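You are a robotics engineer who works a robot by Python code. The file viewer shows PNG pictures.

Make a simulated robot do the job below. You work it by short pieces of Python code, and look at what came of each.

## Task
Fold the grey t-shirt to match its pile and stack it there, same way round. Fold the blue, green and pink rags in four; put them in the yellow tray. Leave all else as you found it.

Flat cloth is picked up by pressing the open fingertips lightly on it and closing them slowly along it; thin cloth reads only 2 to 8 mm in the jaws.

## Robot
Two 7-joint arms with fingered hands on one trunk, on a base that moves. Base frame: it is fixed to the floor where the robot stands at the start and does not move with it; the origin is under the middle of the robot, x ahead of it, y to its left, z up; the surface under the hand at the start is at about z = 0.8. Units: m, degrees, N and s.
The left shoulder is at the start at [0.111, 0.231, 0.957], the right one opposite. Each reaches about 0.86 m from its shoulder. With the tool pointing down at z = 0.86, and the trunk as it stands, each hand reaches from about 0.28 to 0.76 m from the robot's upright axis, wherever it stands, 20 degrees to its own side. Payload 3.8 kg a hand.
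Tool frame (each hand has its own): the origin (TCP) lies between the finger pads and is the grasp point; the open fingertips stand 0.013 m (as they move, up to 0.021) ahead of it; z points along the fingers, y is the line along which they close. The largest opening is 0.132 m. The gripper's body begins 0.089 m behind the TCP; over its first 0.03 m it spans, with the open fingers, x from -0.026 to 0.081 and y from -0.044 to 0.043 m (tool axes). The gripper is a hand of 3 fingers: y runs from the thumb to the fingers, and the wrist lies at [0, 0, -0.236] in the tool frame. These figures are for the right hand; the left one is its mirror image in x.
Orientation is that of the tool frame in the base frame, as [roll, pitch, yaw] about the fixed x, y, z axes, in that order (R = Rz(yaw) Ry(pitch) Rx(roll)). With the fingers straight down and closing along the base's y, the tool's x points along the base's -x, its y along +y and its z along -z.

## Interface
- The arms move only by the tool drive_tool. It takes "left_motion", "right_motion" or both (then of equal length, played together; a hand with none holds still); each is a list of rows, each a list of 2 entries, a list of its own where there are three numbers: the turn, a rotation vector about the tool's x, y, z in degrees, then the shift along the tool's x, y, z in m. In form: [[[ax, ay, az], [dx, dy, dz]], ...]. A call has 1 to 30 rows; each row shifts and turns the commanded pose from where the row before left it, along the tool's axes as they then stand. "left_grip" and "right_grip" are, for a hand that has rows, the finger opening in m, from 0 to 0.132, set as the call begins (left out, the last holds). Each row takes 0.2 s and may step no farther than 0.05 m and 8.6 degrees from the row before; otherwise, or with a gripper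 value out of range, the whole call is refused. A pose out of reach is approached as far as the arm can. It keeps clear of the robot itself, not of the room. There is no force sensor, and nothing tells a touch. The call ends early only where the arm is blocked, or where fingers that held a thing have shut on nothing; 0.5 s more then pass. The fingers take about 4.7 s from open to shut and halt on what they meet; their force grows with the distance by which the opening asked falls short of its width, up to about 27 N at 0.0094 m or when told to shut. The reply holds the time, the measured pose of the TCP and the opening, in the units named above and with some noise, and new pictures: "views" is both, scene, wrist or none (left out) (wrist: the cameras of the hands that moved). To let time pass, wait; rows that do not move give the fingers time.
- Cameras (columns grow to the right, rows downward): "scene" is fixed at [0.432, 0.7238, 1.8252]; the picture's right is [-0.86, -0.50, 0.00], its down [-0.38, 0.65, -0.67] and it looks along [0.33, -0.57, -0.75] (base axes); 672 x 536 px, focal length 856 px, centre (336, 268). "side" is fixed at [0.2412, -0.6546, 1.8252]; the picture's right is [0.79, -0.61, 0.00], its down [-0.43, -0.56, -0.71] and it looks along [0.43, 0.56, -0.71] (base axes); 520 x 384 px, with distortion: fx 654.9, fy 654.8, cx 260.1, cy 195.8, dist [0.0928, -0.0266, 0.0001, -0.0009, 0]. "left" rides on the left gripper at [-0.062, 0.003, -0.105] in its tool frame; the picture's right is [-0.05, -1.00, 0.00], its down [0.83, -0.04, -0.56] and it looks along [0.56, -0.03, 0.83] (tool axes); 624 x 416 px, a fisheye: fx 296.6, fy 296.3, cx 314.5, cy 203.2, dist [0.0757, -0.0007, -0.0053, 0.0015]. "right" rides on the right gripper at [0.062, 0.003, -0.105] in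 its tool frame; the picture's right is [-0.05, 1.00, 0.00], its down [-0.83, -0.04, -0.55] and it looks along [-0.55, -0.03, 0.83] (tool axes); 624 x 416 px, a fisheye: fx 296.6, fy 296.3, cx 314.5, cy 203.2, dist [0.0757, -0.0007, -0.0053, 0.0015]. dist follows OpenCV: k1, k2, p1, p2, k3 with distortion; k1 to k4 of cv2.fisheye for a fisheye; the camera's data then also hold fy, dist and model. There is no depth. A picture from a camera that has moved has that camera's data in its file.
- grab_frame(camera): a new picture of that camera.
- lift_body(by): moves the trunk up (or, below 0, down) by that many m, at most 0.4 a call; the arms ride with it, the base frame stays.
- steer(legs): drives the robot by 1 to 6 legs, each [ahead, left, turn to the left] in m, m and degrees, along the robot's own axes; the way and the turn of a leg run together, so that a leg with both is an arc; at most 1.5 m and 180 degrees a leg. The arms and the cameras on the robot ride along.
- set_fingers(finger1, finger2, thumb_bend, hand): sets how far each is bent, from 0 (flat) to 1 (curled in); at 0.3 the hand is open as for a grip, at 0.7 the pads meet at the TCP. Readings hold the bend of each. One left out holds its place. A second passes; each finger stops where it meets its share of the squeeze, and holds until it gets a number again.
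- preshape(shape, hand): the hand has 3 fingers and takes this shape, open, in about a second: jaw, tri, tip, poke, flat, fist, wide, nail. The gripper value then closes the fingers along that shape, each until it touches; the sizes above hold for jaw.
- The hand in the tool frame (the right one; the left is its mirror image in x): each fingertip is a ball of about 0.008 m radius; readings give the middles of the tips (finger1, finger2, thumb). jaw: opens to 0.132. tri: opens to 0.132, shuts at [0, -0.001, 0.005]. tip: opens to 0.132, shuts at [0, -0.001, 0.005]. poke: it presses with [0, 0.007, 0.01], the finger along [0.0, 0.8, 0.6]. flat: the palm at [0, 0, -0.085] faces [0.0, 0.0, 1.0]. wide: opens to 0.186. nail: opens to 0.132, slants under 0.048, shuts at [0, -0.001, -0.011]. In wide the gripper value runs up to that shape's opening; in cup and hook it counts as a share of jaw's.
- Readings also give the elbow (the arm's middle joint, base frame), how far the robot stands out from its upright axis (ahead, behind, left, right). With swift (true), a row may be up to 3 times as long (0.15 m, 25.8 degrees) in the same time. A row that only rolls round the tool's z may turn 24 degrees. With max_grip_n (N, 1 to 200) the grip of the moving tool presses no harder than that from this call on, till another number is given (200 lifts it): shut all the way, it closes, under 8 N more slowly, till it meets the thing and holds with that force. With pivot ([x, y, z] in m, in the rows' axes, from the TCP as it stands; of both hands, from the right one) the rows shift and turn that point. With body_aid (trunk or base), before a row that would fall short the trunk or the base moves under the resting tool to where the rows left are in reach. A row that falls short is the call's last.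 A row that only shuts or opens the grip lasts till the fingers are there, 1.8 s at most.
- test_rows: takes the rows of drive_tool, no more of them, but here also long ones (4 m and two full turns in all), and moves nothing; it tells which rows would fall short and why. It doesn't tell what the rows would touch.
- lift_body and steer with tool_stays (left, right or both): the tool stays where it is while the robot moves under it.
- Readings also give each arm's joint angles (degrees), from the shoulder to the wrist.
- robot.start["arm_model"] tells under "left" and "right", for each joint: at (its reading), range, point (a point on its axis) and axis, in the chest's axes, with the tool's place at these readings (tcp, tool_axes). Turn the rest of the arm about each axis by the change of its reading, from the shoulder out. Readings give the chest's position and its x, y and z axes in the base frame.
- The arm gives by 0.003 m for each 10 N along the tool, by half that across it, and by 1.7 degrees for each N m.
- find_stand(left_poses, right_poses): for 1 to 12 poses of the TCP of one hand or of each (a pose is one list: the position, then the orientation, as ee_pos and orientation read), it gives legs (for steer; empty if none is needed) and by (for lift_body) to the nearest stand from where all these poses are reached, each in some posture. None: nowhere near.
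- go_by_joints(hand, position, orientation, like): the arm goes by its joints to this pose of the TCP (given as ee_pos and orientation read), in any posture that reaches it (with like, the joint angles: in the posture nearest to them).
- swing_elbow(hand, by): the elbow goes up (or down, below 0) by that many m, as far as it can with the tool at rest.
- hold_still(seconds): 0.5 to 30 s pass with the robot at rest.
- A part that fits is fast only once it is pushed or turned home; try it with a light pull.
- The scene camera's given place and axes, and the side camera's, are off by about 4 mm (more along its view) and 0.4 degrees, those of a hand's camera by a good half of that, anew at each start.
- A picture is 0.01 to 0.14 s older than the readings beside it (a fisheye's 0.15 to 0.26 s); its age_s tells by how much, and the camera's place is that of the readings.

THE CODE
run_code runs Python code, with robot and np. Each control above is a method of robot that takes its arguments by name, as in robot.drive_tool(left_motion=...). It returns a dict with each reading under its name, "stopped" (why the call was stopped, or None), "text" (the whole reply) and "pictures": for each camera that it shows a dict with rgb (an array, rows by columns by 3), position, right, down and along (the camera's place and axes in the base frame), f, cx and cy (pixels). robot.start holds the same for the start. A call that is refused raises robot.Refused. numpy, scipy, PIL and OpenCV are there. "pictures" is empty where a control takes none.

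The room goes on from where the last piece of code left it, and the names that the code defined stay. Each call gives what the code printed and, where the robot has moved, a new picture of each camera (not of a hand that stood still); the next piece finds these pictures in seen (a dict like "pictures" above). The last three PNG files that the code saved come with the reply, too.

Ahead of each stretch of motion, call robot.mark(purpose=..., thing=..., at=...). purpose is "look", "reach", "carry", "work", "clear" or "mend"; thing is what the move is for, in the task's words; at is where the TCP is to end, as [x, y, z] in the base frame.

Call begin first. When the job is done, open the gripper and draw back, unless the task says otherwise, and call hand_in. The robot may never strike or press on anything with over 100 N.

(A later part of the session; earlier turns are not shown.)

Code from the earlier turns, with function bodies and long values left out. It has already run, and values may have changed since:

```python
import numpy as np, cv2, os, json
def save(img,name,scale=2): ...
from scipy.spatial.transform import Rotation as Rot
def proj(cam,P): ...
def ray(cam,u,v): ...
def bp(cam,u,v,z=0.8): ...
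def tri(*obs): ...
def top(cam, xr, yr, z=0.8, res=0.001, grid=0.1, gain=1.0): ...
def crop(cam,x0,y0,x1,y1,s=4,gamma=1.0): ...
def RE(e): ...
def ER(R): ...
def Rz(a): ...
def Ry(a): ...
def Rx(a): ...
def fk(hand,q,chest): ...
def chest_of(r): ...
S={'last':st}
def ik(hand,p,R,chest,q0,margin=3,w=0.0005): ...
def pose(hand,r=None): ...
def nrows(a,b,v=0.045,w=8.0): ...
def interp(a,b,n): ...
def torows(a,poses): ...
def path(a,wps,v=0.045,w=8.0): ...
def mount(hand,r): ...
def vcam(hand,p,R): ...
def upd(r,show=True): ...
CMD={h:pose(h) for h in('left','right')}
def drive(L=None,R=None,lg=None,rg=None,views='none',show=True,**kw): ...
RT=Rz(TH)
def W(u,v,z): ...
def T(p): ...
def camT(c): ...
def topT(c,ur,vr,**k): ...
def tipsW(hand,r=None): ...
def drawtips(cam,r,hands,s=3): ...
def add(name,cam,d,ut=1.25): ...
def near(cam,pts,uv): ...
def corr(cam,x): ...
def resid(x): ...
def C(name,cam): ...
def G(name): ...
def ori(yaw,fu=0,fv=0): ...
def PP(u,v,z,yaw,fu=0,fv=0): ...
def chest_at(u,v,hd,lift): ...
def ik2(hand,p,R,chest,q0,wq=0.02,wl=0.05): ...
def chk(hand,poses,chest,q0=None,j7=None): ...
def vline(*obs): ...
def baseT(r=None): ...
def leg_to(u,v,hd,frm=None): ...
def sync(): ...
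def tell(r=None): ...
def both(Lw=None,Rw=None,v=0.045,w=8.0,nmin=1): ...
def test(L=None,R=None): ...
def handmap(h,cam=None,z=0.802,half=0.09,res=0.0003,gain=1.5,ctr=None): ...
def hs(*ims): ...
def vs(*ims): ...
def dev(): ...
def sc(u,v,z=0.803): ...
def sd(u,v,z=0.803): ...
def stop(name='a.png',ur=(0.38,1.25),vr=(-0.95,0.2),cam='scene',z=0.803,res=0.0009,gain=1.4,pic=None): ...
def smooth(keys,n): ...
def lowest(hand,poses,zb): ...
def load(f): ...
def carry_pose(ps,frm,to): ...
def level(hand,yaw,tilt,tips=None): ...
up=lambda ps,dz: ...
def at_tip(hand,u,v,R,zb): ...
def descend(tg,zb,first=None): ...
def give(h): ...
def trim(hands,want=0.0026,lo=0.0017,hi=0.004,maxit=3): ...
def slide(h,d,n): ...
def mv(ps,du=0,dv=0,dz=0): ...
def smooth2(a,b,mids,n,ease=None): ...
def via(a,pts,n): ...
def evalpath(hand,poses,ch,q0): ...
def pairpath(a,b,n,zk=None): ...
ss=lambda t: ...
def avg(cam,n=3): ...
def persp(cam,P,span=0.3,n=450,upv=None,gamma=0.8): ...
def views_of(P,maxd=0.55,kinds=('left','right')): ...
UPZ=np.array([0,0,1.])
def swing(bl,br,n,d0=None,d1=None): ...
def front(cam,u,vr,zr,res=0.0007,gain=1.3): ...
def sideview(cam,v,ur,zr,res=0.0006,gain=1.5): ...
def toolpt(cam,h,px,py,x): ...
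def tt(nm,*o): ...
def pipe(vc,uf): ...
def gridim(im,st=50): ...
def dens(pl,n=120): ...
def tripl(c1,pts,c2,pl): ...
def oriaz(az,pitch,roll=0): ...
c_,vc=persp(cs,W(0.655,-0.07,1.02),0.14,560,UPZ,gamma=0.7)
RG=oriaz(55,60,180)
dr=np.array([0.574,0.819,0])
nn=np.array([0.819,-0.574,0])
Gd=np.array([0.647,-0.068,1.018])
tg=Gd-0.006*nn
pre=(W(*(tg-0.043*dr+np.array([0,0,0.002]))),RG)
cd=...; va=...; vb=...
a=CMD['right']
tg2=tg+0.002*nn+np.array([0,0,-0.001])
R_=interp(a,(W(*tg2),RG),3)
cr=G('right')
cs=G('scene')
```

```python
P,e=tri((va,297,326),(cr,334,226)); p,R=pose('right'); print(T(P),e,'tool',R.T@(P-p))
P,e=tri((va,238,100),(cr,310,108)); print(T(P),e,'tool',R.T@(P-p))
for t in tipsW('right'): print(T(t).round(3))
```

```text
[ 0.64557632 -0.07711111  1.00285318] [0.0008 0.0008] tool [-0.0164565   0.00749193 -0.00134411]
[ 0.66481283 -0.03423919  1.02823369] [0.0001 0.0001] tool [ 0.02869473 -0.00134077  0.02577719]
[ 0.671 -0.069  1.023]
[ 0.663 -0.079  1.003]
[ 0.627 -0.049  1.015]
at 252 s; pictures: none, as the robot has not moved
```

```python
a=mv(CMD['right'],*(0.005*dr+0.003*nn+np.array([0,0,0.0])))
drive(R=[a]*8,rg=0.0,show=False,max_grip_n=16); dev()
save(crop(G('right'),200,60,460,280,3,0.65),'a.png',1)
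print('span',np.linalg.norm(pose('left')[0]-pose('right')[0]))
L,R=swing(PP(0.76,-0.025,1.135,90,20,-15),PP(0.76,-0.270,1.14,270,20,15),14)
chk('left',L[3::5],chest_of(S['last']),S['last']['left_joint angles']); chk('right',R[3::5],chest_of(S['last']),S['last']['right_joint angles'])
ok=test(L,R)
```

```text
left dev mm [ 0.6 -0.3 -0.3] rot [-0.   0.1 -0.1] w 0.0 tips [[-12.4, 2.4, 5.9], [12.3, 9.9, 2.0], [-0.2, 1.2, 1.8]] tipz [1.2337 1.2372 1.2398] [0.72, 0.7, 0.7]
right dev mm [ 0.9 -0.8 -0.7] rot [-0.  -0.1  0. ] w 0.0 tips [[11.9, 3.7, 5.9], [-12.0, 4.2, 5.7], [0.1, -7.3, 4.8]] tipz [1.0156 0.9951 1.006 ] [0.71, 0.71, 0.7]
span 0.24822090967523266
  l [ 0.747 -0.039  1.236] [130.  53. -92.  78. -67.  69.  43.] err 0.000 0.0 elbow [0.45 0.24 1.38] wrist [0.65 0.03 1.44] 
  l [ 0.757 -0.019  1.194] [123.  54. -87.  78. -71.  71.  47.] err 0.000 0.0 elbow [0.46 0.26 1.35] wrist [0.67 0.04 1.4 ] 
  l [ 0.76  -0.025  1.135] [117.  52. -86.  80. -74.  69.  53.] err 0.000 0.0 elbow [0.48 0.25 1.32] wrist [0.68 0.03 1.35] 
  r [ 0.674 -0.14   1.034] [  96.   69.  -83.  117. -103.   31.  -76.] err 0.000 0.0 elbow [ 0.43 -0.55  1.24] wrist [ 0.57 -0.29  1.19] 
  r [ 0.714 -0.218  1.078] [  98.   71.  -74.  103.  -79.   54. -114.] err 0.000 0.0 elbow [ 0.43 -0.55  1.26] wrist [ 0.63 -0.33  1.27] 
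  r [ 0.76 -0.27  1.14] [ 108.   64.  -75.   82.  -76.   75. -136.] err 0.000 0.0 elbow [ 0.45 -0.51  1.29] wrist [ 0.68 -0.33  1.35] 
every row is in reach
at 255 s; pictures: scene, right, side, a.png
```

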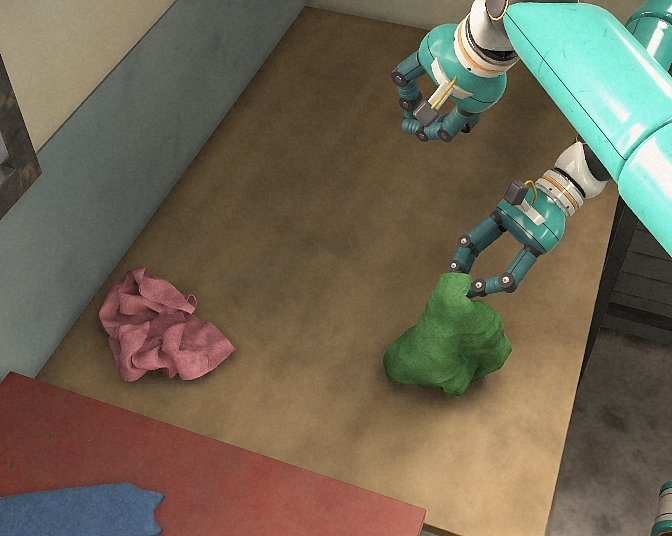

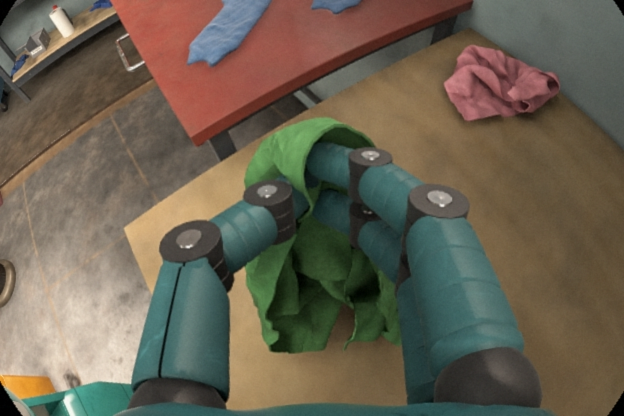

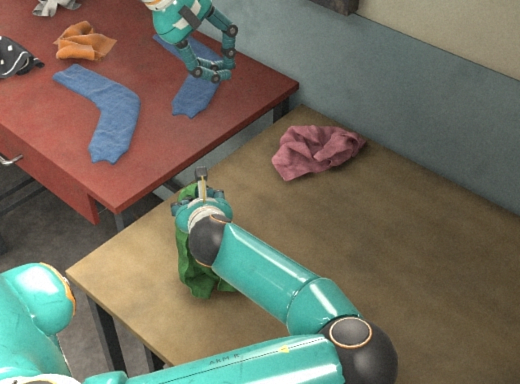

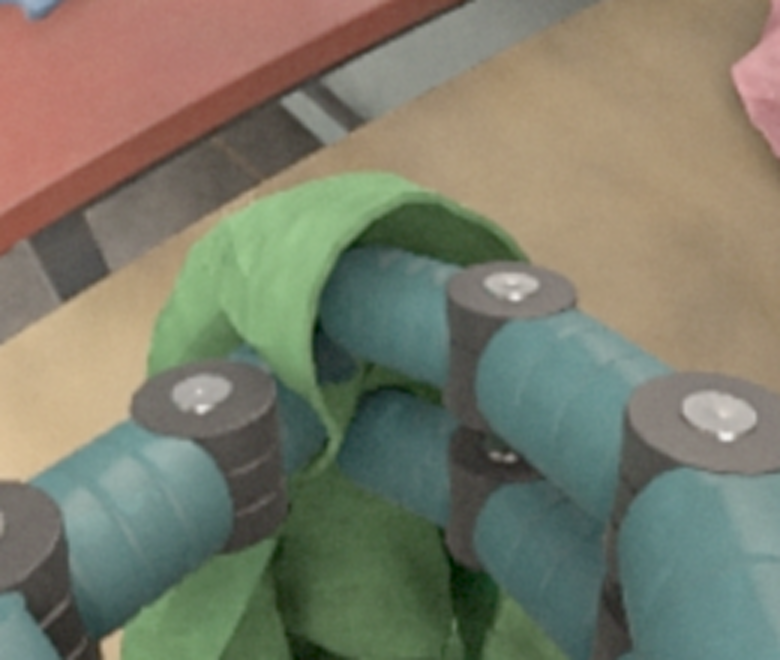

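```python
robot.mark(purpose='mend',thing='green rag (corner slipped from the left hand; hang it open again)',at=W(0.72,-0.17,1.25).round(3).tolist())
L=smooth2(CMD['left'],PP(0.62,0.16,1.0,90,8,-28),[(0.69,0.09,1.17)],14)
R=smooth2(CMD['right'],PP(0.72,-0.17,1.25,250,22,8),[(0.68,-0.13,1.12)],14)
chk('right',R[3::5],chest_of(S['last']),S['last']['right_joint angles'])
if test(L,R):
    drive(L=L,R=R,lg=0.035,show=False); tell(); dev()
    robot.hold_still(seconds=1.0)
    cr=G('right'); cs=G('scene'); cd=G('side'); cl=G('left')
    PH=W(0.72,-0.16,1.06)
    V=[persp(c,PH,0.46,760,UPZ,gamma=0.7) for c in(cl,cs,cd)]
    save(hs(*[gridim(v[0])[:,130:-130] for v in V]),'a.png',1)
```

```text
r [ 0.666 -0.105  1.073] [ 102.   64.  -82.  118. -106.   39.  -60.] err 0.000 0.0 elbow [ 0.45 -0.52  1.27] wrist [ 0.56 -0.24  1.23] 
  r [ 0.69  -0.144  1.154] [112.  62. -76. 103. -83.  64. -85.] err 0.000 0.0 elbow [ 0.45 -0.49  1.31] wrist [ 0.59 -0.23  1.35] 
  r [ 0.72 -0.17  1.25] [ 129.   51.  -83.   76.  -73.   85. -105.] err 0.000 0.0 elbow [ 0.45 -0.42  1.38] wrist [ 0.63 -0.2   1.47] 
every row is in reach
base T [ 0.163 -0.095  0.   ] out [0.59, 0.28, 0.58, 0.4] stopped None t 258.5 chest z 1.1756
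  l [0.62   0.1595 0.9994] z [ 0.13 -0.47 -0.87] y [-0.99 -0.03 -0.13] w 0.035 elb [0.34 0.41 1.31] q [116, 88, -116, 109, -49, 48, 22]
  r [ 0.7208 -0.1705  1.25  ] z [ 0.37  0.13 -0.92] y [ 0.88 -0.37  0.31] w 0.0 elb [ 0.43 -0.41  1.41] q [139, 51, -100, 76, -61, 76, -109]
left dev mm [ 0.  -0.5 -0.6] rot [-0.1  0.2  0.1] w 0.035 tips [[-11.1, 25.3, 4.9], [11.9, 24.9, 5.3], [0.5, -26.8, 4.4]] tipz [0.9785 0.9891 0.9914] [0.6, 0.6, 0.59]
right dev mm [ 0.8 -0.5  0. ] rot [-0.1 -0.1  0.2] w 0.0 tips [[11.9, 3.7, 5.9], [-12.0, 4.2, 5.7], [0.1, -7.3, 4.8]] tipz [1.2408 1.235  1.2354] [0.71, 0.71, 0.7]
at 260 s; pictures: scene, right, left, side, a.png
```

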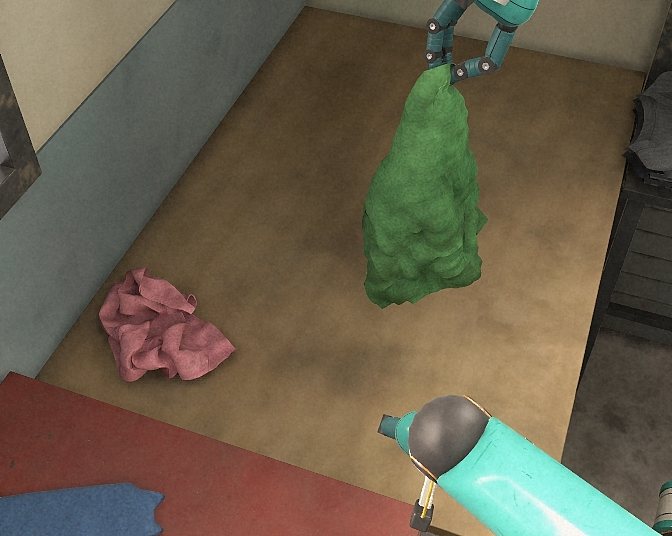

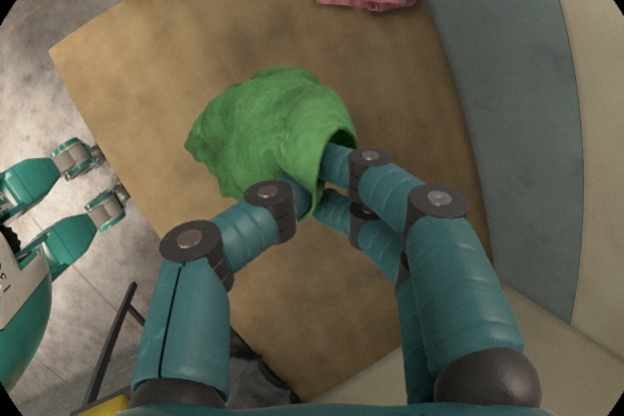

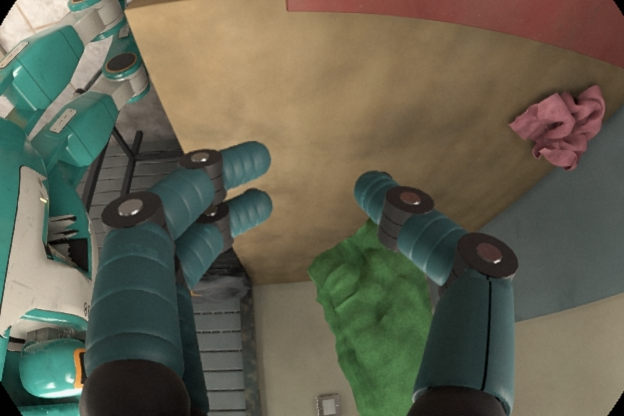

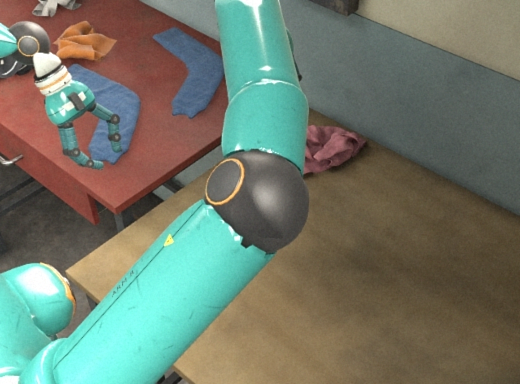

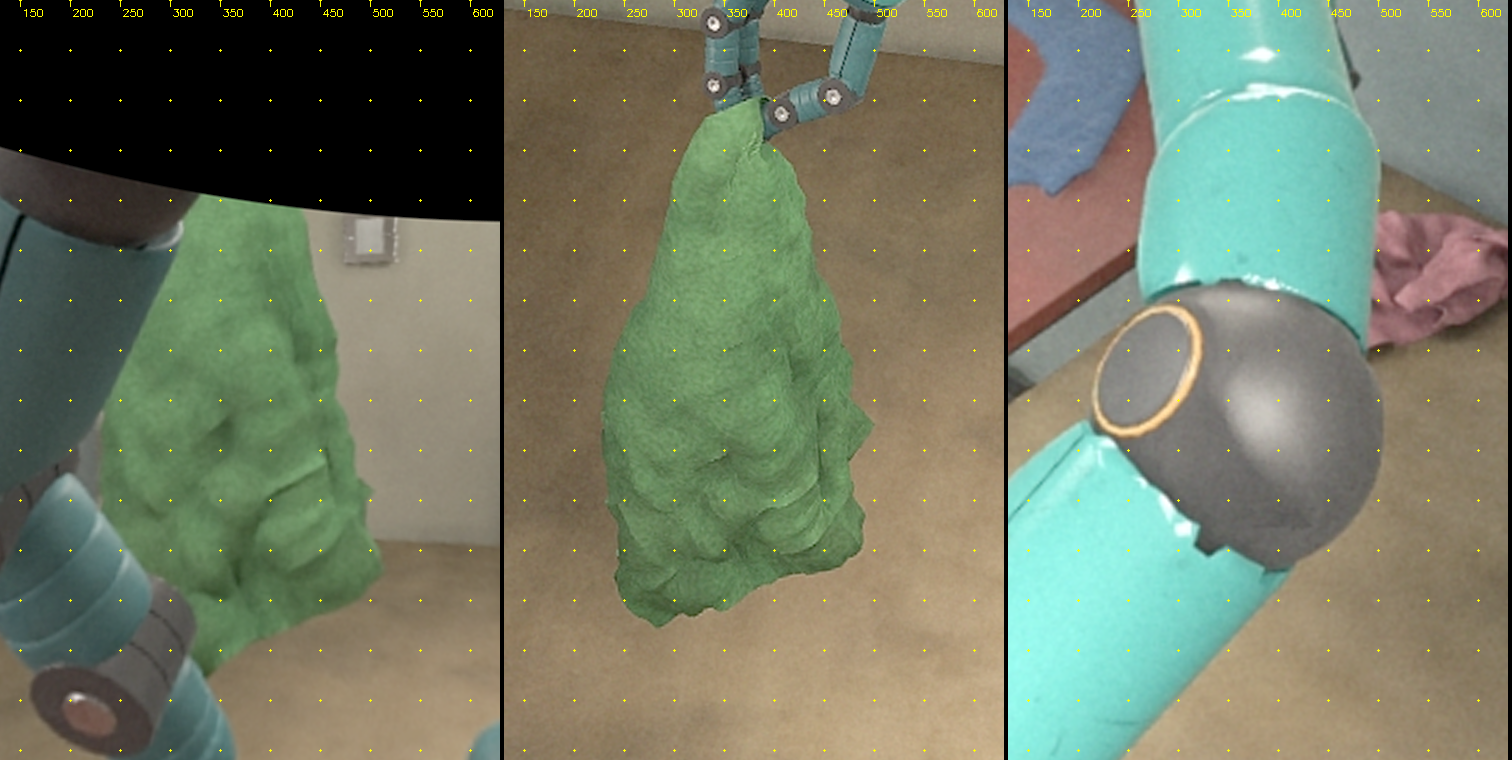

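```python
cr=G('right'); cs=G('scene'); cl=G('left')
PH=W(0.68,-0.18,1.02)
a,va=persp(cl,PH,0.26,650,UPZ,gamma=0.65); b,vb=persp(cs,PH,0.26,650,UPZ,gamma=0.65)
save(hs(gridim(a),gridim(b)),'a.png',1)
save(crop(cr,160,50,400,250,4,0.65),'b.png',1)
p=tt('C',(V[0][1],502,490),(V[1][1],499,424)); print(np.linalg.norm(p-T(pose('right')[0])), proj(cr,W(*p)))
p=tt('bend',(V[0][1],511,570),(V[1][1],489,540)); print(np.linalg.norm(p-T(pose('right')[0])), proj(cr,W(*p)))
```

```text
C [ 0.6518 -0.2098  0.9886] [0.0003 0.0003]
0.2731802012780515 [221.76366714 195.79184721]
bend [ 0.6426 -0.1388  0.956 ] [0.0027 0.0027]
0.30584845115498444 [189.43385955 148.17024057]
at 262 s; pictures: a.png, b.png
```

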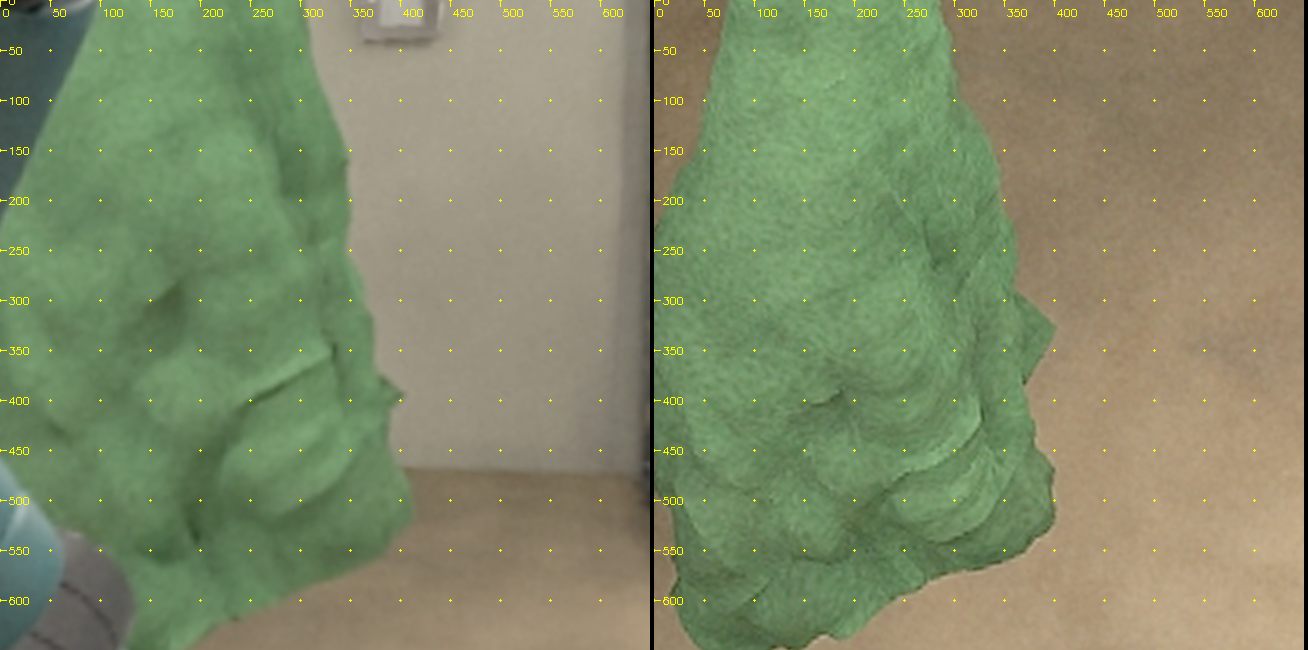

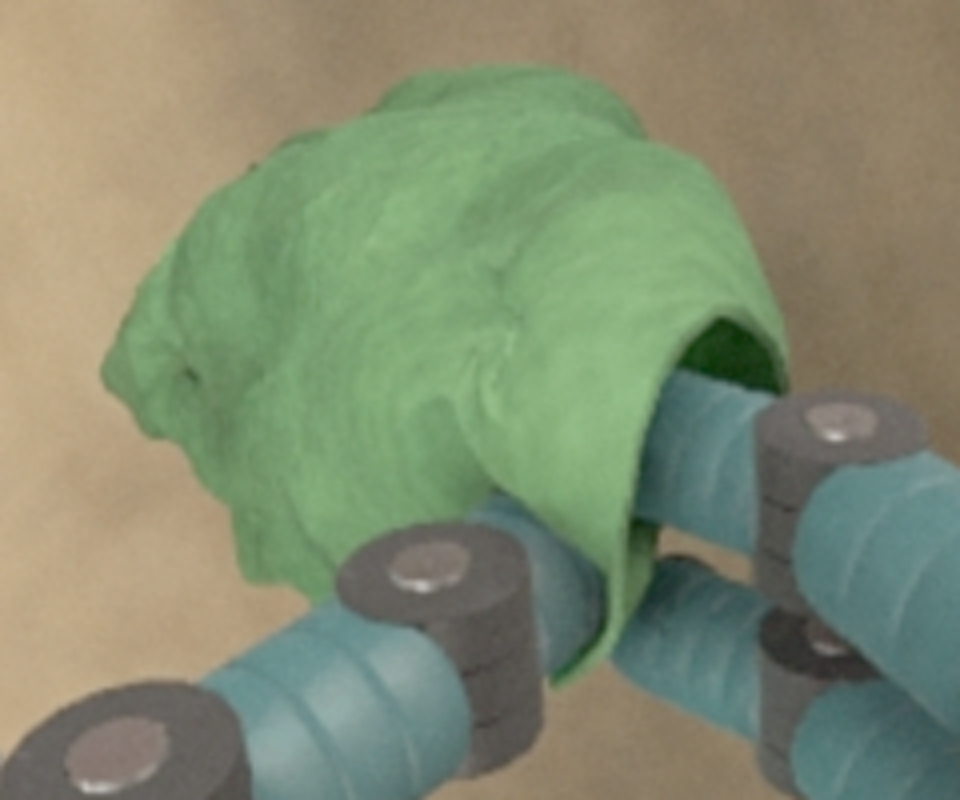

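```python
robot.mark(purpose='reach',thing='green rag (neighbouring corner)',at=W(0.73,-0.11,1.0).round(3).tolist())
R=interp(CMD['right'],PP(0.765,-0.18,1.25,168,24,8),14)
L=smooth2(CMD['left'],(W(0.635,-0.06,1.035),oriaz(-25,54,0)),[(0.625,0.05,1.02)],14)
chk('left',L[3::5],chest_of(S['last']),S['last']['left_joint angles'])
if test(L,R):
    drive(L=L,R=R,show=False); tell()
    robot.hold_still(seconds=1.0)
    cr=G('right'); cs=G('scene'); cd=G('side'); cl=G('left')
    PH=W(0.73,-0.13,1.02)
    V=[persp(c,PH,0.26,650,UPZ,gamma=0.65) for c in(cl,cs)]
    save(hs(*[gridim(v[0]) for v in V]),'a.png',1)
```

```text
l [0.622 0.097 1.012] [109.  83. -97. 122. -83.  51.  29.] err 0.000 0.0 elbow [0.37 0.4  1.3 ] wrist [0.55 0.17 1.23] 
  l [0.627 0.019 1.025] [ 106.   71.  -89.  133. -118.   60.   26.] err 0.000 0.0 elbow [0.43 0.35 1.28] wrist [0.49 0.07 1.21] 
  l [ 0.635 -0.06   1.035] [ 100.   59.  -86.  136. -146.   68.    2.] err 0.000 0.0 elbow [0.47 0.31 1.25] wrist [0.46 0.02 1.17] 
every row is in reach
Traceback (most recent call last):
  File "code129", line 6, in <module>
    drive(L=L,R=R,show=False); tell()
    ~~~~~^^^^^^^^^^^^^^^^^^^^
  File "code9", line 17, in drive
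    r=robot.drive_tool(**args); S['last']=r
Refused: row 1 steps farther than a row can; nothing moved
at 262 s; pictures: scene, side
```

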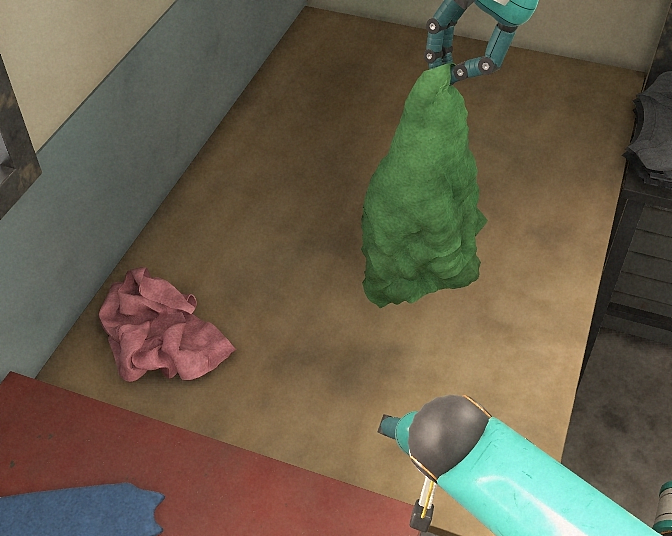

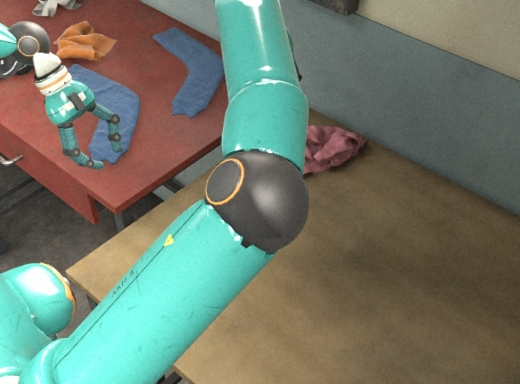

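```python
def ease(a,b,n):
    rv=Rot.from_matrix(a[1].T@b[1]).as_rotvec(); out=[]
    for k in range(1,n+1):
        t=k/n; s=t*t*(3-2*t); out.append((a[0]+(b[0]-a[0])*s,a[1]@Rot.from_rotvec(rv*s).as_matrix()))
    return out
def steps(h,ps):
    rw=np.array(torows(CMD[h],ps)); return np.linalg.norm(rw[:,0],axis=1).max().round(1),np.linalg.norm(rw[:,1],axis=1).max().round(3)
R=ease(CMD['right'],PP(0.765,-0.18,1.25,168,24,8),16)
L=smooth2(CMD['left'],(W(0.635,-0.06,1.035),oriaz(-25,54,0)),[(0.625,0.05,1.02)],16)
print(steps('left',L),steps('right',R))
if test(L,R):
    drive(L=L,R=R,show=False); tell()
    cr=G('right'); cs=G('scene'); cd=G('side'); cl=G('left')
    PH=W(0.73,-0.13,1.02)
    V=[persp(c,PH,0.26,650,UPZ,gamma=0.65) for c in(cl,cs)]
    save(hs(*[gridim(v[0]) for v in V]),'a.png',1)
```

```text
(np.float64(8.1), np.float64(0.014)) (np.float64(7.6), np.float64(0.004))
every row is in reach
base T [ 0.163 -0.095  0.   ] out [0.63, 0.28, 0.42, 0.37] stopped None t 265.7 chest z 1.1759
  l [ 0.6356 -0.0607  1.0354] z [ 0.73 -0.34 -0.59] y [0.42 0.91 0.  ] w 0.035 elb [0.46 0.25 1.36] q [128, 54, -117, 136, -151, 54, 26]
  r [ 0.7656 -0.1805  1.2495] z [ 0.41  0.13 -0.9 ] y [-0.16 -0.96 -0.21] w 0.0 elb [ 0.43 -0.39  1.42] q [141, 46, -111, 66, -54, 71, -37]
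at 266 s; pictures: scene, right, left, side, a.png
```

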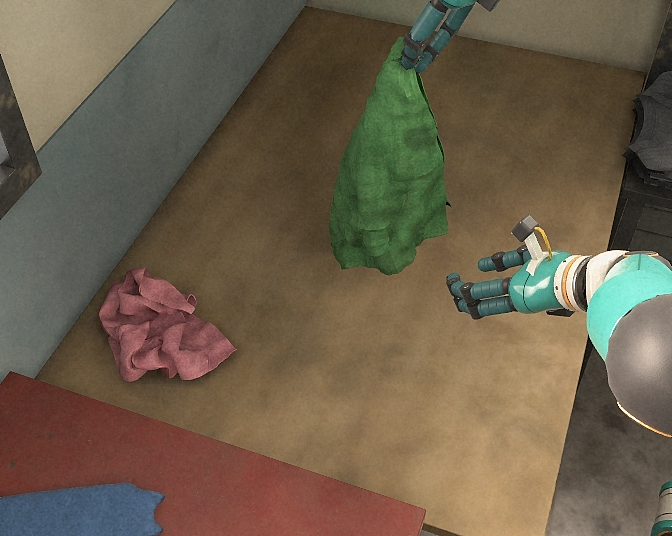

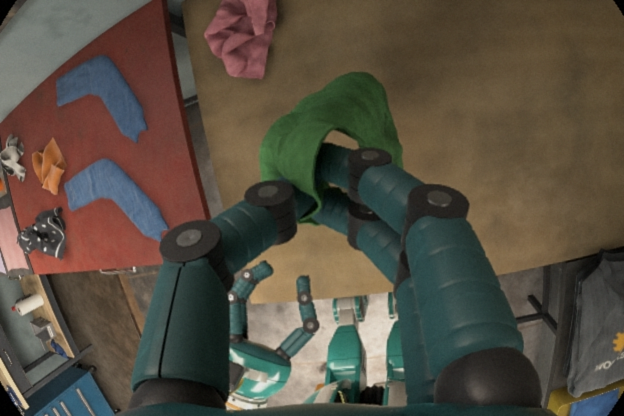

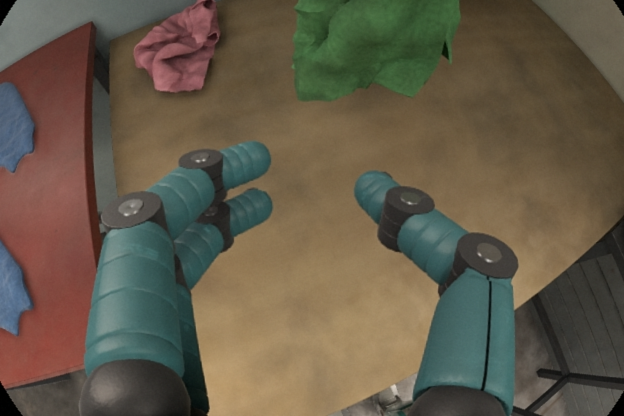

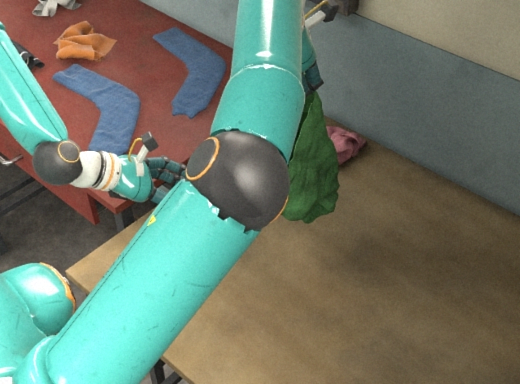

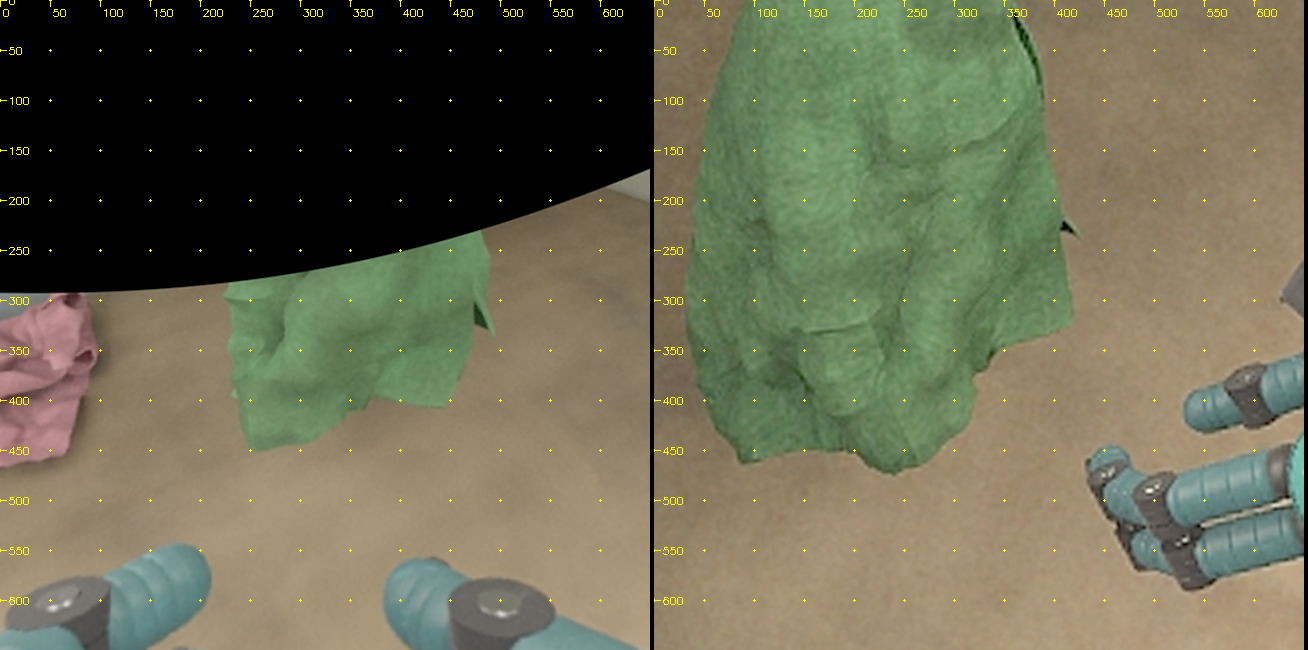

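```python
pD=T(pose('right')[0])
for nm,o in dict(C=((V[0][1],445,407),(V[1][1],420,324)),A=((V[0][1],494,336),(V[1][1],426,238)),notch=((V[0][1],372,396),(V[1][1],345,350)),hem=((V[0][1],474,320),(V[1][1],408,225))).items():
    p=tt(nm,*o); print('    dist',np.linalg.norm(p-pD).round(3))
cr=G('right'); cs=G('scene'); cd=G('side'); cl=G('left')
PH=W(0.72,-0.18,1.0)
V=[persp(c,PH,0.16,640,UPZ,gamma=0.65) for c in(cl,cs)]
save(hs(*[gridim(v[0]) for v in V]),'a.png',1)
```

```text
C [ 0.6994 -0.1762  0.9771] [0.0033 0.0033]
    dist 0.28
A [ 0.705  -0.2086  0.9978] [0.0018 0.0018]
    dist 0.26
notch [ 0.7268 -0.1563  0.9737] [0.0043 0.0043]
    dist 0.28
hem [ 0.7122 -0.2028  1.0067] [0.0037 0.0037]
    dist 0.25
at 266 s; pictures: a.png
```

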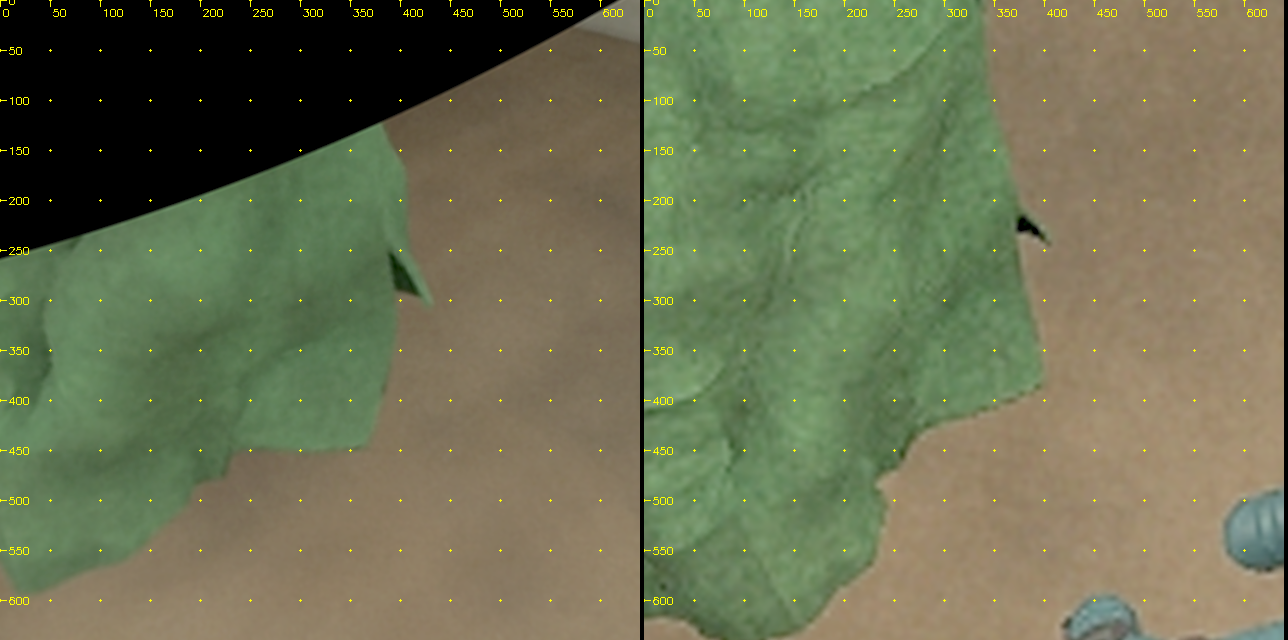

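```python
C0=tt('C',(V[0][1],367,446),(V[1][1],399,385)); tt('notch',(V[0][1],236,450),(V[1][1],275,430)); tt('A',(V[0][1],432,305),(V[1][1],406,242))
V0=V[0][1]
RG=oriaz(18,54,0)
pre=(W(0.662,-0.180,1.0),RG)
L=smooth2(CMD['left'],pre,[(0.642,-0.135,1.015)],7)
chk('left',[L[-1],(W(0.712,-0.167,0.99),RG)],chest_of(S['last']),S['last']['left_joint angles'])
if test(L=L):
    drive(L=L,show=False); tell()
    cs=G('scene'); cl=G('left')
    PH=W(0.71,-0.18,0.99)
    V=[persp(c,PH,0.14,640,UPZ,gamma=0.65) for c in(cl,cs)]
    save(hs(*[gridim(v[0]) for v in V]),'a.png',1)
```

```text
C [ 0.698  -0.1744  0.9808] [0.0044 0.0044]
notch [ 0.7253 -0.1557  0.9764] [0.0054 0.0054]
A [ 0.7044 -0.2085  0.9996] [0.0028 0.0028]
  l [ 0.662 -0.18   1.   ] [ 127.    8. -107.   91. -111.   84.   42.] err 0.000 0.0 elbow [0.48 0.01 1.31] wrist [ 0.48 -0.24  1.14] 
  l [ 0.712 -0.167  0.99 ] [ 123.   10. -109.   85. -115.   80.   36.] err 0.000 0.0 elbow [0.49 0.02 1.29] wrist [ 0.53 -0.23  1.13] 
every row is in reach
base T [ 0.163 -0.095  0.   ] out [0.63, 0.28, 0.31, 0.37] stopped None t 268.0 chest z 1.1757
  l [ 0.6629 -0.1801  1.0002] z [ 0.77  0.25 -0.59] y [-0.31  0.95 -0.  ] w 0.035 elb [0.48 0.02 1.29] q [124, 9, -104, 91, -114, 87, 41]
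  r [ 0.7654 -0.1799  1.2498] z [ 0.41  0.13 -0.9 ] y [-0.16 -0.96 -0.21] w 0.0 elb [ 0.43 -0.39  1.42] q [141, 46, -111, 66, -54, 71, -37]
at 268 s; pictures: scene, left, side, a.png
```

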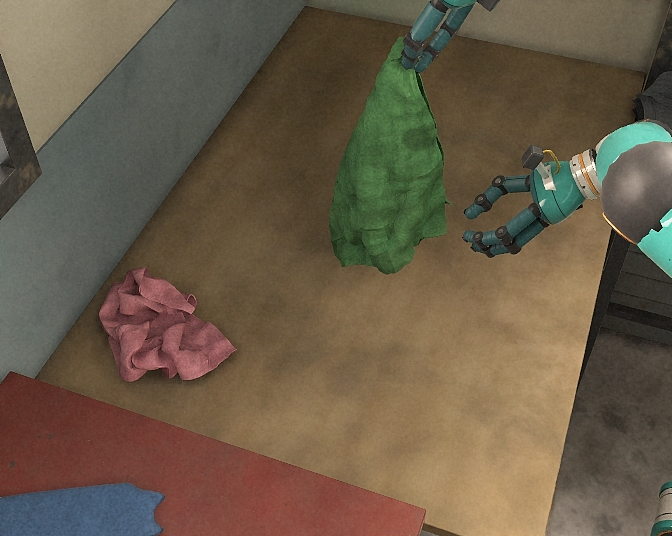

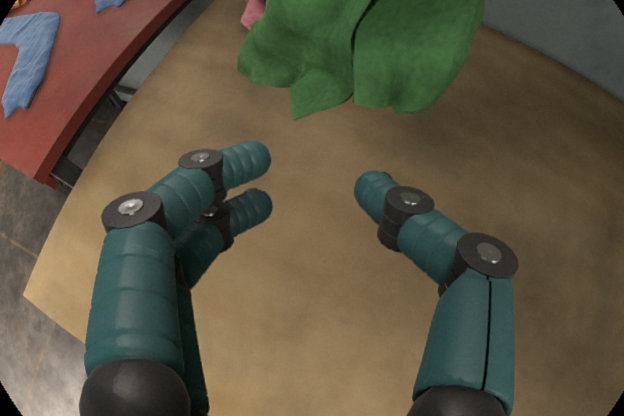

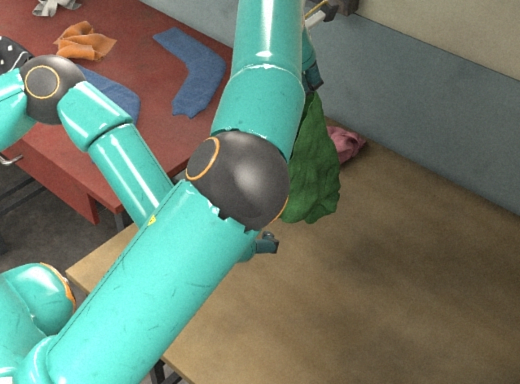

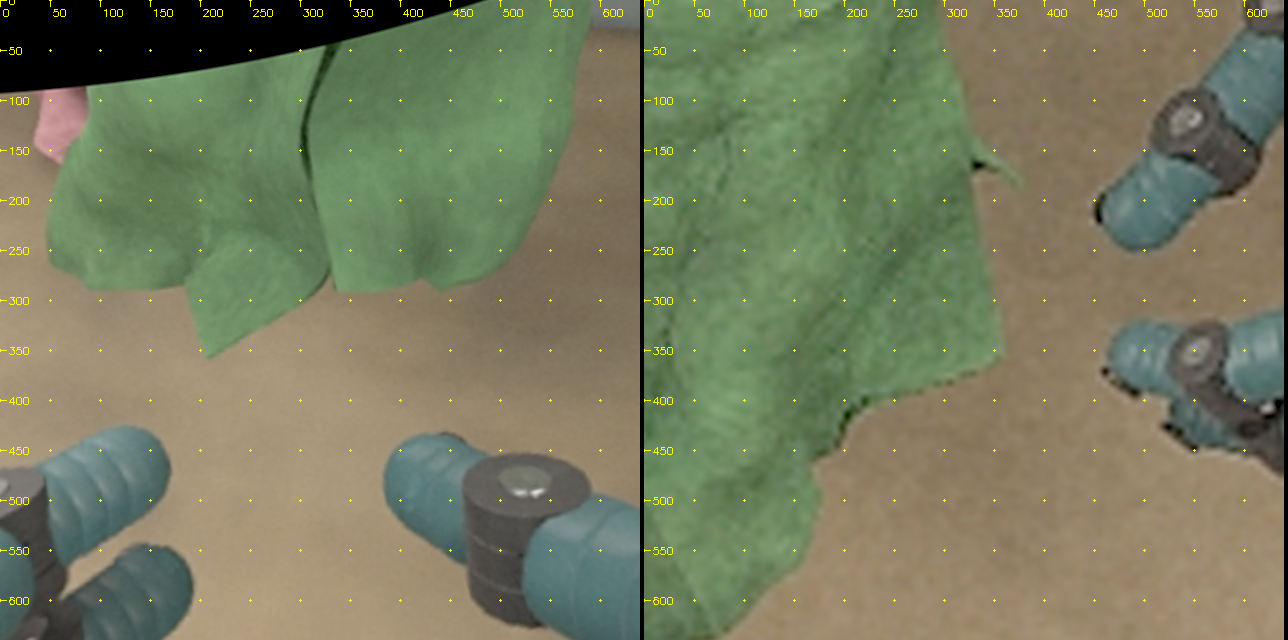

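```python
vl_,vs_2=V[0][1],V[1][1]
C1=tt('C',(vl_,207,358),(vs_2,358,358)); tt('C3',(vl_,207,358),(vs_2,358,358),(V0,367,446))
N1=tt('notch',(vl_,186,287),(vs_2,215,405)); tt('notch3',(vl_,186,287),(vs_2,215,405),(V0,236,450))
A1=tt('A',(vl_,335,290),(vs_2,378,188)); tt('A3',(vl_,335,290),(vs_2,378,188),(V0,432,305))
print('hem'); H=tripl(vl_,[(250,335),(300,303),(325,275),(318,220),(303,140),(325,55)],vs_2,[(358,358),(335,250),(325,150),(298,0),(280,-100)])
print('bottom A flap'); tripl(vl_,[(335,290),(400,290),(440,290),(500,268)],V0,[(432,305),(397,289),(300,270)])
n_=np.cross(N1-C1,H[1]-C1); n_/=np.linalg.norm(n_); print('normal',n_.round(2),'e1',((N1-C1)/np.linalg.norm(N1-C1)).round(2),'e2',((H[1]-C1)/np.linalg.norm(H[1]-C1)).round(2))
```

```text
C [ 0.6955 -0.1606  0.9974] [0.0031 0.0031]
C3 [ 0.6934 -0.161   0.9946] [0.0018 0.006  0.006 ]
notch [ 0.7234 -0.1485  0.9874] [0.005 0.005]
notch3 [ 0.722  -0.1484  0.9842] [0.0026 0.0078 0.0058]
A [ 0.6962 -0.1864  1.0223] [0.0038 0.0038]
A3 [ 0.695  -0.1869  1.019 ] [0.0023 0.0063 0.0052]
hem
   (250, 335) [356. 350.] [ 0.7   -0.167  0.996] 0.0002
   (300, 303) [344. 293.] [ 0.704 -0.177  1.003] 0.0
   (325, 275) [337. 259.] [ 0.707 -0.181  1.008] 0.0002
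   (318, 220) [332. 216.] [ 0.708 -0.18   1.022] 0.0001
   (303, 140) [327. 165.] [ 0.708 -0.177  1.039] 0.0001
   (325, 55) [317. 108.] [ 0.711 -0.181  1.053] 0.0002
bottom A flap
   (335, 290) [410. 295.] [ 0.696 -0.185  1.017] 0.0
   (400, 290) [403. 292.] [ 0.707 -0.196  1.006] 0.0
   (440, 290) [398. 290.] [ 0.715 -0.205  0.999] 0.0
   (500, 268) [363. 282.] [ 0.74  -0.222  0.98 ] 0.0
normal [-0.16 -0.38 -0.91] e1 [ 0.87  0.38 -0.31] e2 [ 0.45 -0.85  0.27]
at 268 s; pictures: none, as the robot has not moved
```

```python
def frameT(z,y):
    z=np.array(z,float); z/=np.linalg.norm(z); y=np.array(y,float); y-=z*(y@z); y/=np.linalg.norm(y)
    return RT@np.c_[np.cross(y,z),y,z]
RG=frameT((0.91,-0.05,-0.41),(0.2,0.55,0.8)); print(T(RG[:,0]).round(2),T(RG[:,1]).round(2),T(RG[:,2]).round(2))
Gc=np.array([0.7125,-0.167,0.9955]); zt=T(RG[:,2]); yt=T(RG[:,1])
end=Gc-0.004*zt-0.003*yt
pre=(W(*(end+np.array([-0.035,0.004,0.003]))),RG)
L=interp(CMD['left'],pre,8); L+=interp(pre,(W(*end),RG),3)
print(steps('left',L)); chk('left',[pre,L[-1]],chest_of(S['last']),S['last']['left_joint angles'])
if test(L=L):
    drive(L=L,lg=0.03,show=False); tell()
    cs=G('scene'); cl=G('left')
    save(hs(crop(cl,200,60,440,280,3,0.65),persp(cs,PH,0.14,660,UPZ,gamma=0.65)[0]),'a.png',1)
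```

```text
[-0.19  0.83 -0.52] [0.37 0.55 0.75] [ 0.91 -0.05 -0.41]
(np.float64(8.6), np.float64(0.012))
  l [ 0.673 -0.164  0.998] [ 129.   13. -118.  110. -138.   78.   -3.] err 0.000 0.0 elbow [0.48 0.04 1.32] wrist [ 0.46 -0.15  1.09] 
  l [ 0.708 -0.168  0.995] [ 125.   15. -117.  103. -141.   75.   -9.] err 0.000 0.0 elbow [0.49 0.05 1.31] wrist [ 0.49 -0.16  1.09] 
every row is in reach
base T [ 0.163 -0.095  0.   ] out [0.63, 0.28, 0.31, 0.37] stopped None t 270.7 chest z 1.1753
  l [ 0.7087 -0.1691  0.9953] z [ 0.91 -0.05 -0.41] y [0.37 0.56 0.75] w 0.0315 elb [0.47 0.02 1.34] q [134, 10, -126, 103, -136, 68, 0]
  r [ 0.7656 -0.1809  1.25  ] z [ 0.41  0.13 -0.9 ] y [-0.16 -0.96 -0.21] w 0.0 elb [ 0.43 -0.39  1.42] q [141, 46, -111, 66, -54, 71, -37]
at 271 s; pictures: scene, left, side, a.png
```

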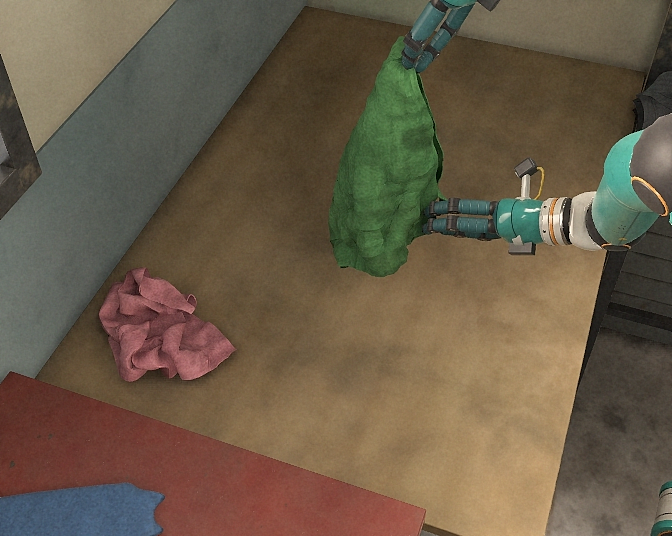

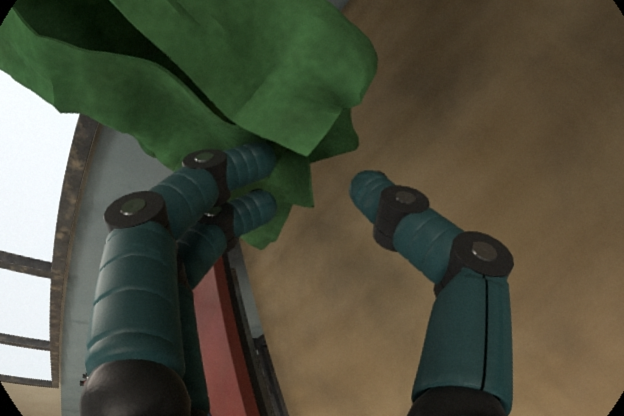

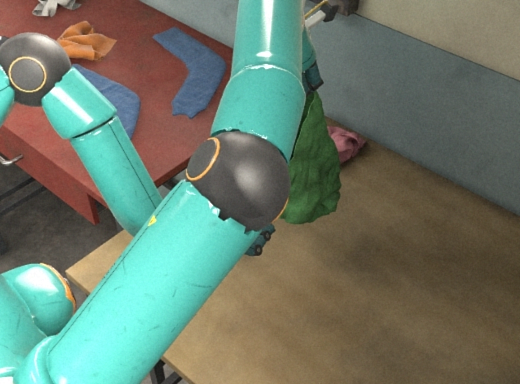

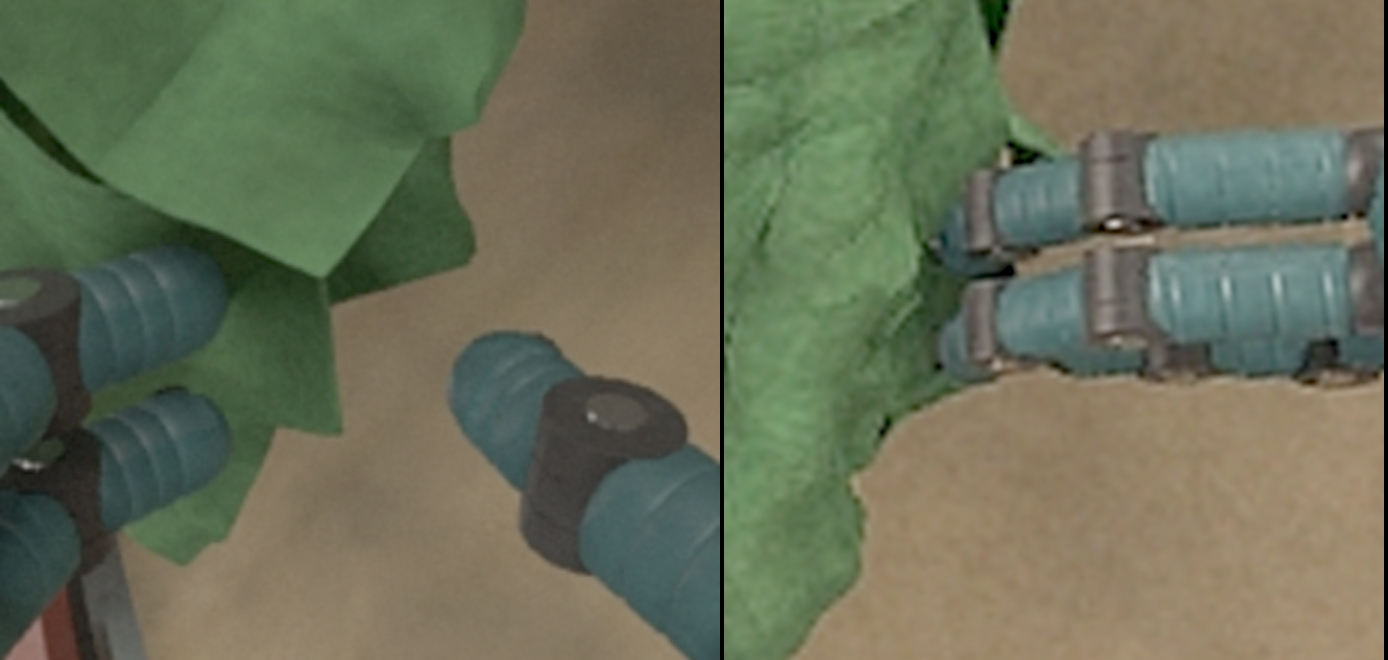

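```python
p,R=pose('left')
for nm,P in dict(C=W(*C1),A=W(*A1),N=W(*N1)).items(): print(nm,(R.T@(P-p)).round(4),proj(cl,P).round(1))
for x in(0,0.005,0.01,0.015,0.02): print('C ray x',x,toolpt(cl,'left',313.5,204.7,x).round(4))
for x in(-0.04,-0.03,-0.02): print('A ray x',x,toolpt(cl,'left',307,152,x).round(4))
for x in(0.01,0.02,0.03): print('N ray x',x,toolpt(cl,'left',291.5,202,x).round(4))
```

```text
C [ 0.0085  0.0015 -0.0134] [307.3 220.9]
A [-0.0261  0.006  -0.0217] [296.6 145.1]
N [0.0184 0.0109 0.0155] [288.1 200.1]
C ray x 0 [-0.0005 -0.0146]
C ray x 0.005 [-0.0007 -0.0073]
C ray x 0.01 [-0.001   0.0001]
C ray x 0.015 [-0.0012  0.0075]
C ray x 0.02 [-0.0015  0.0148]
A ray x -0.04 [ 0.0026 -0.0575]
A ray x -0.03 [ 0.0027 -0.0351]
A ray x -0.02 [ 0.0028 -0.0127]
N ray x 0.01 [0.0085 0.0014]
N ray x 0.02 [0.0093 0.0163]
N ray x 0.03 [0.0102 0.0312]
at 271 s; pictures: none, as the robot has not moved
```

```python
for nm,o in dict(C=((vl_,207,358),(cl,313.5,204.7)),C3=((vl_,207,358),(cl,313.5,204.7),(V0,367,446)),A=((vl_,335,290),(cl,307,152)),N=((vl_,186,287),(cl,291.5,202))).items():
    q=tt(nm,*o); print('   tool',(R.T@(W(*q)-p)).round(4))
print('hem'); Hh=tripl(cl,[(312,190),(308,160)],vl_,[(207,358),(250,335),(300,303),(325,275),(318,220),(303,140)])
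print([(R.T@(W(*q)-p)).round(4) for q in Hh])
```

```text
C [ 0.6995 -0.161   0.992 ] [0.0045 0.0045]
   tool [ 0.0103 -0.0013 -0.0075]
C3 [ 0.6942 -0.1622  0.9937] [0.0032 0.0071 0.0062]
   tool [ 0.0093 -0.0027 -0.0129]
A [ 0.6976 -0.1848  1.016 ] [0.0006 0.0006]
   tool [-0.0217  0.0026 -0.0179]
N [ 0.7214 -0.1475  0.9848] [0.0018 0.0018]
   tool [0.021  0.0089 0.0148]
hem
   (312, 190) [273. 320.] [ 0.699 -0.172  1.003] 0.0
   (308, 160) [317. 284.] [ 0.704 -0.18   1.009] 0.0001
[array([-0.0047,  0.0003, -0.0121]), array([-0.0154,  0.0023, -0.0095])]
at 271 s; pictures: none, as the robot has not moved
```

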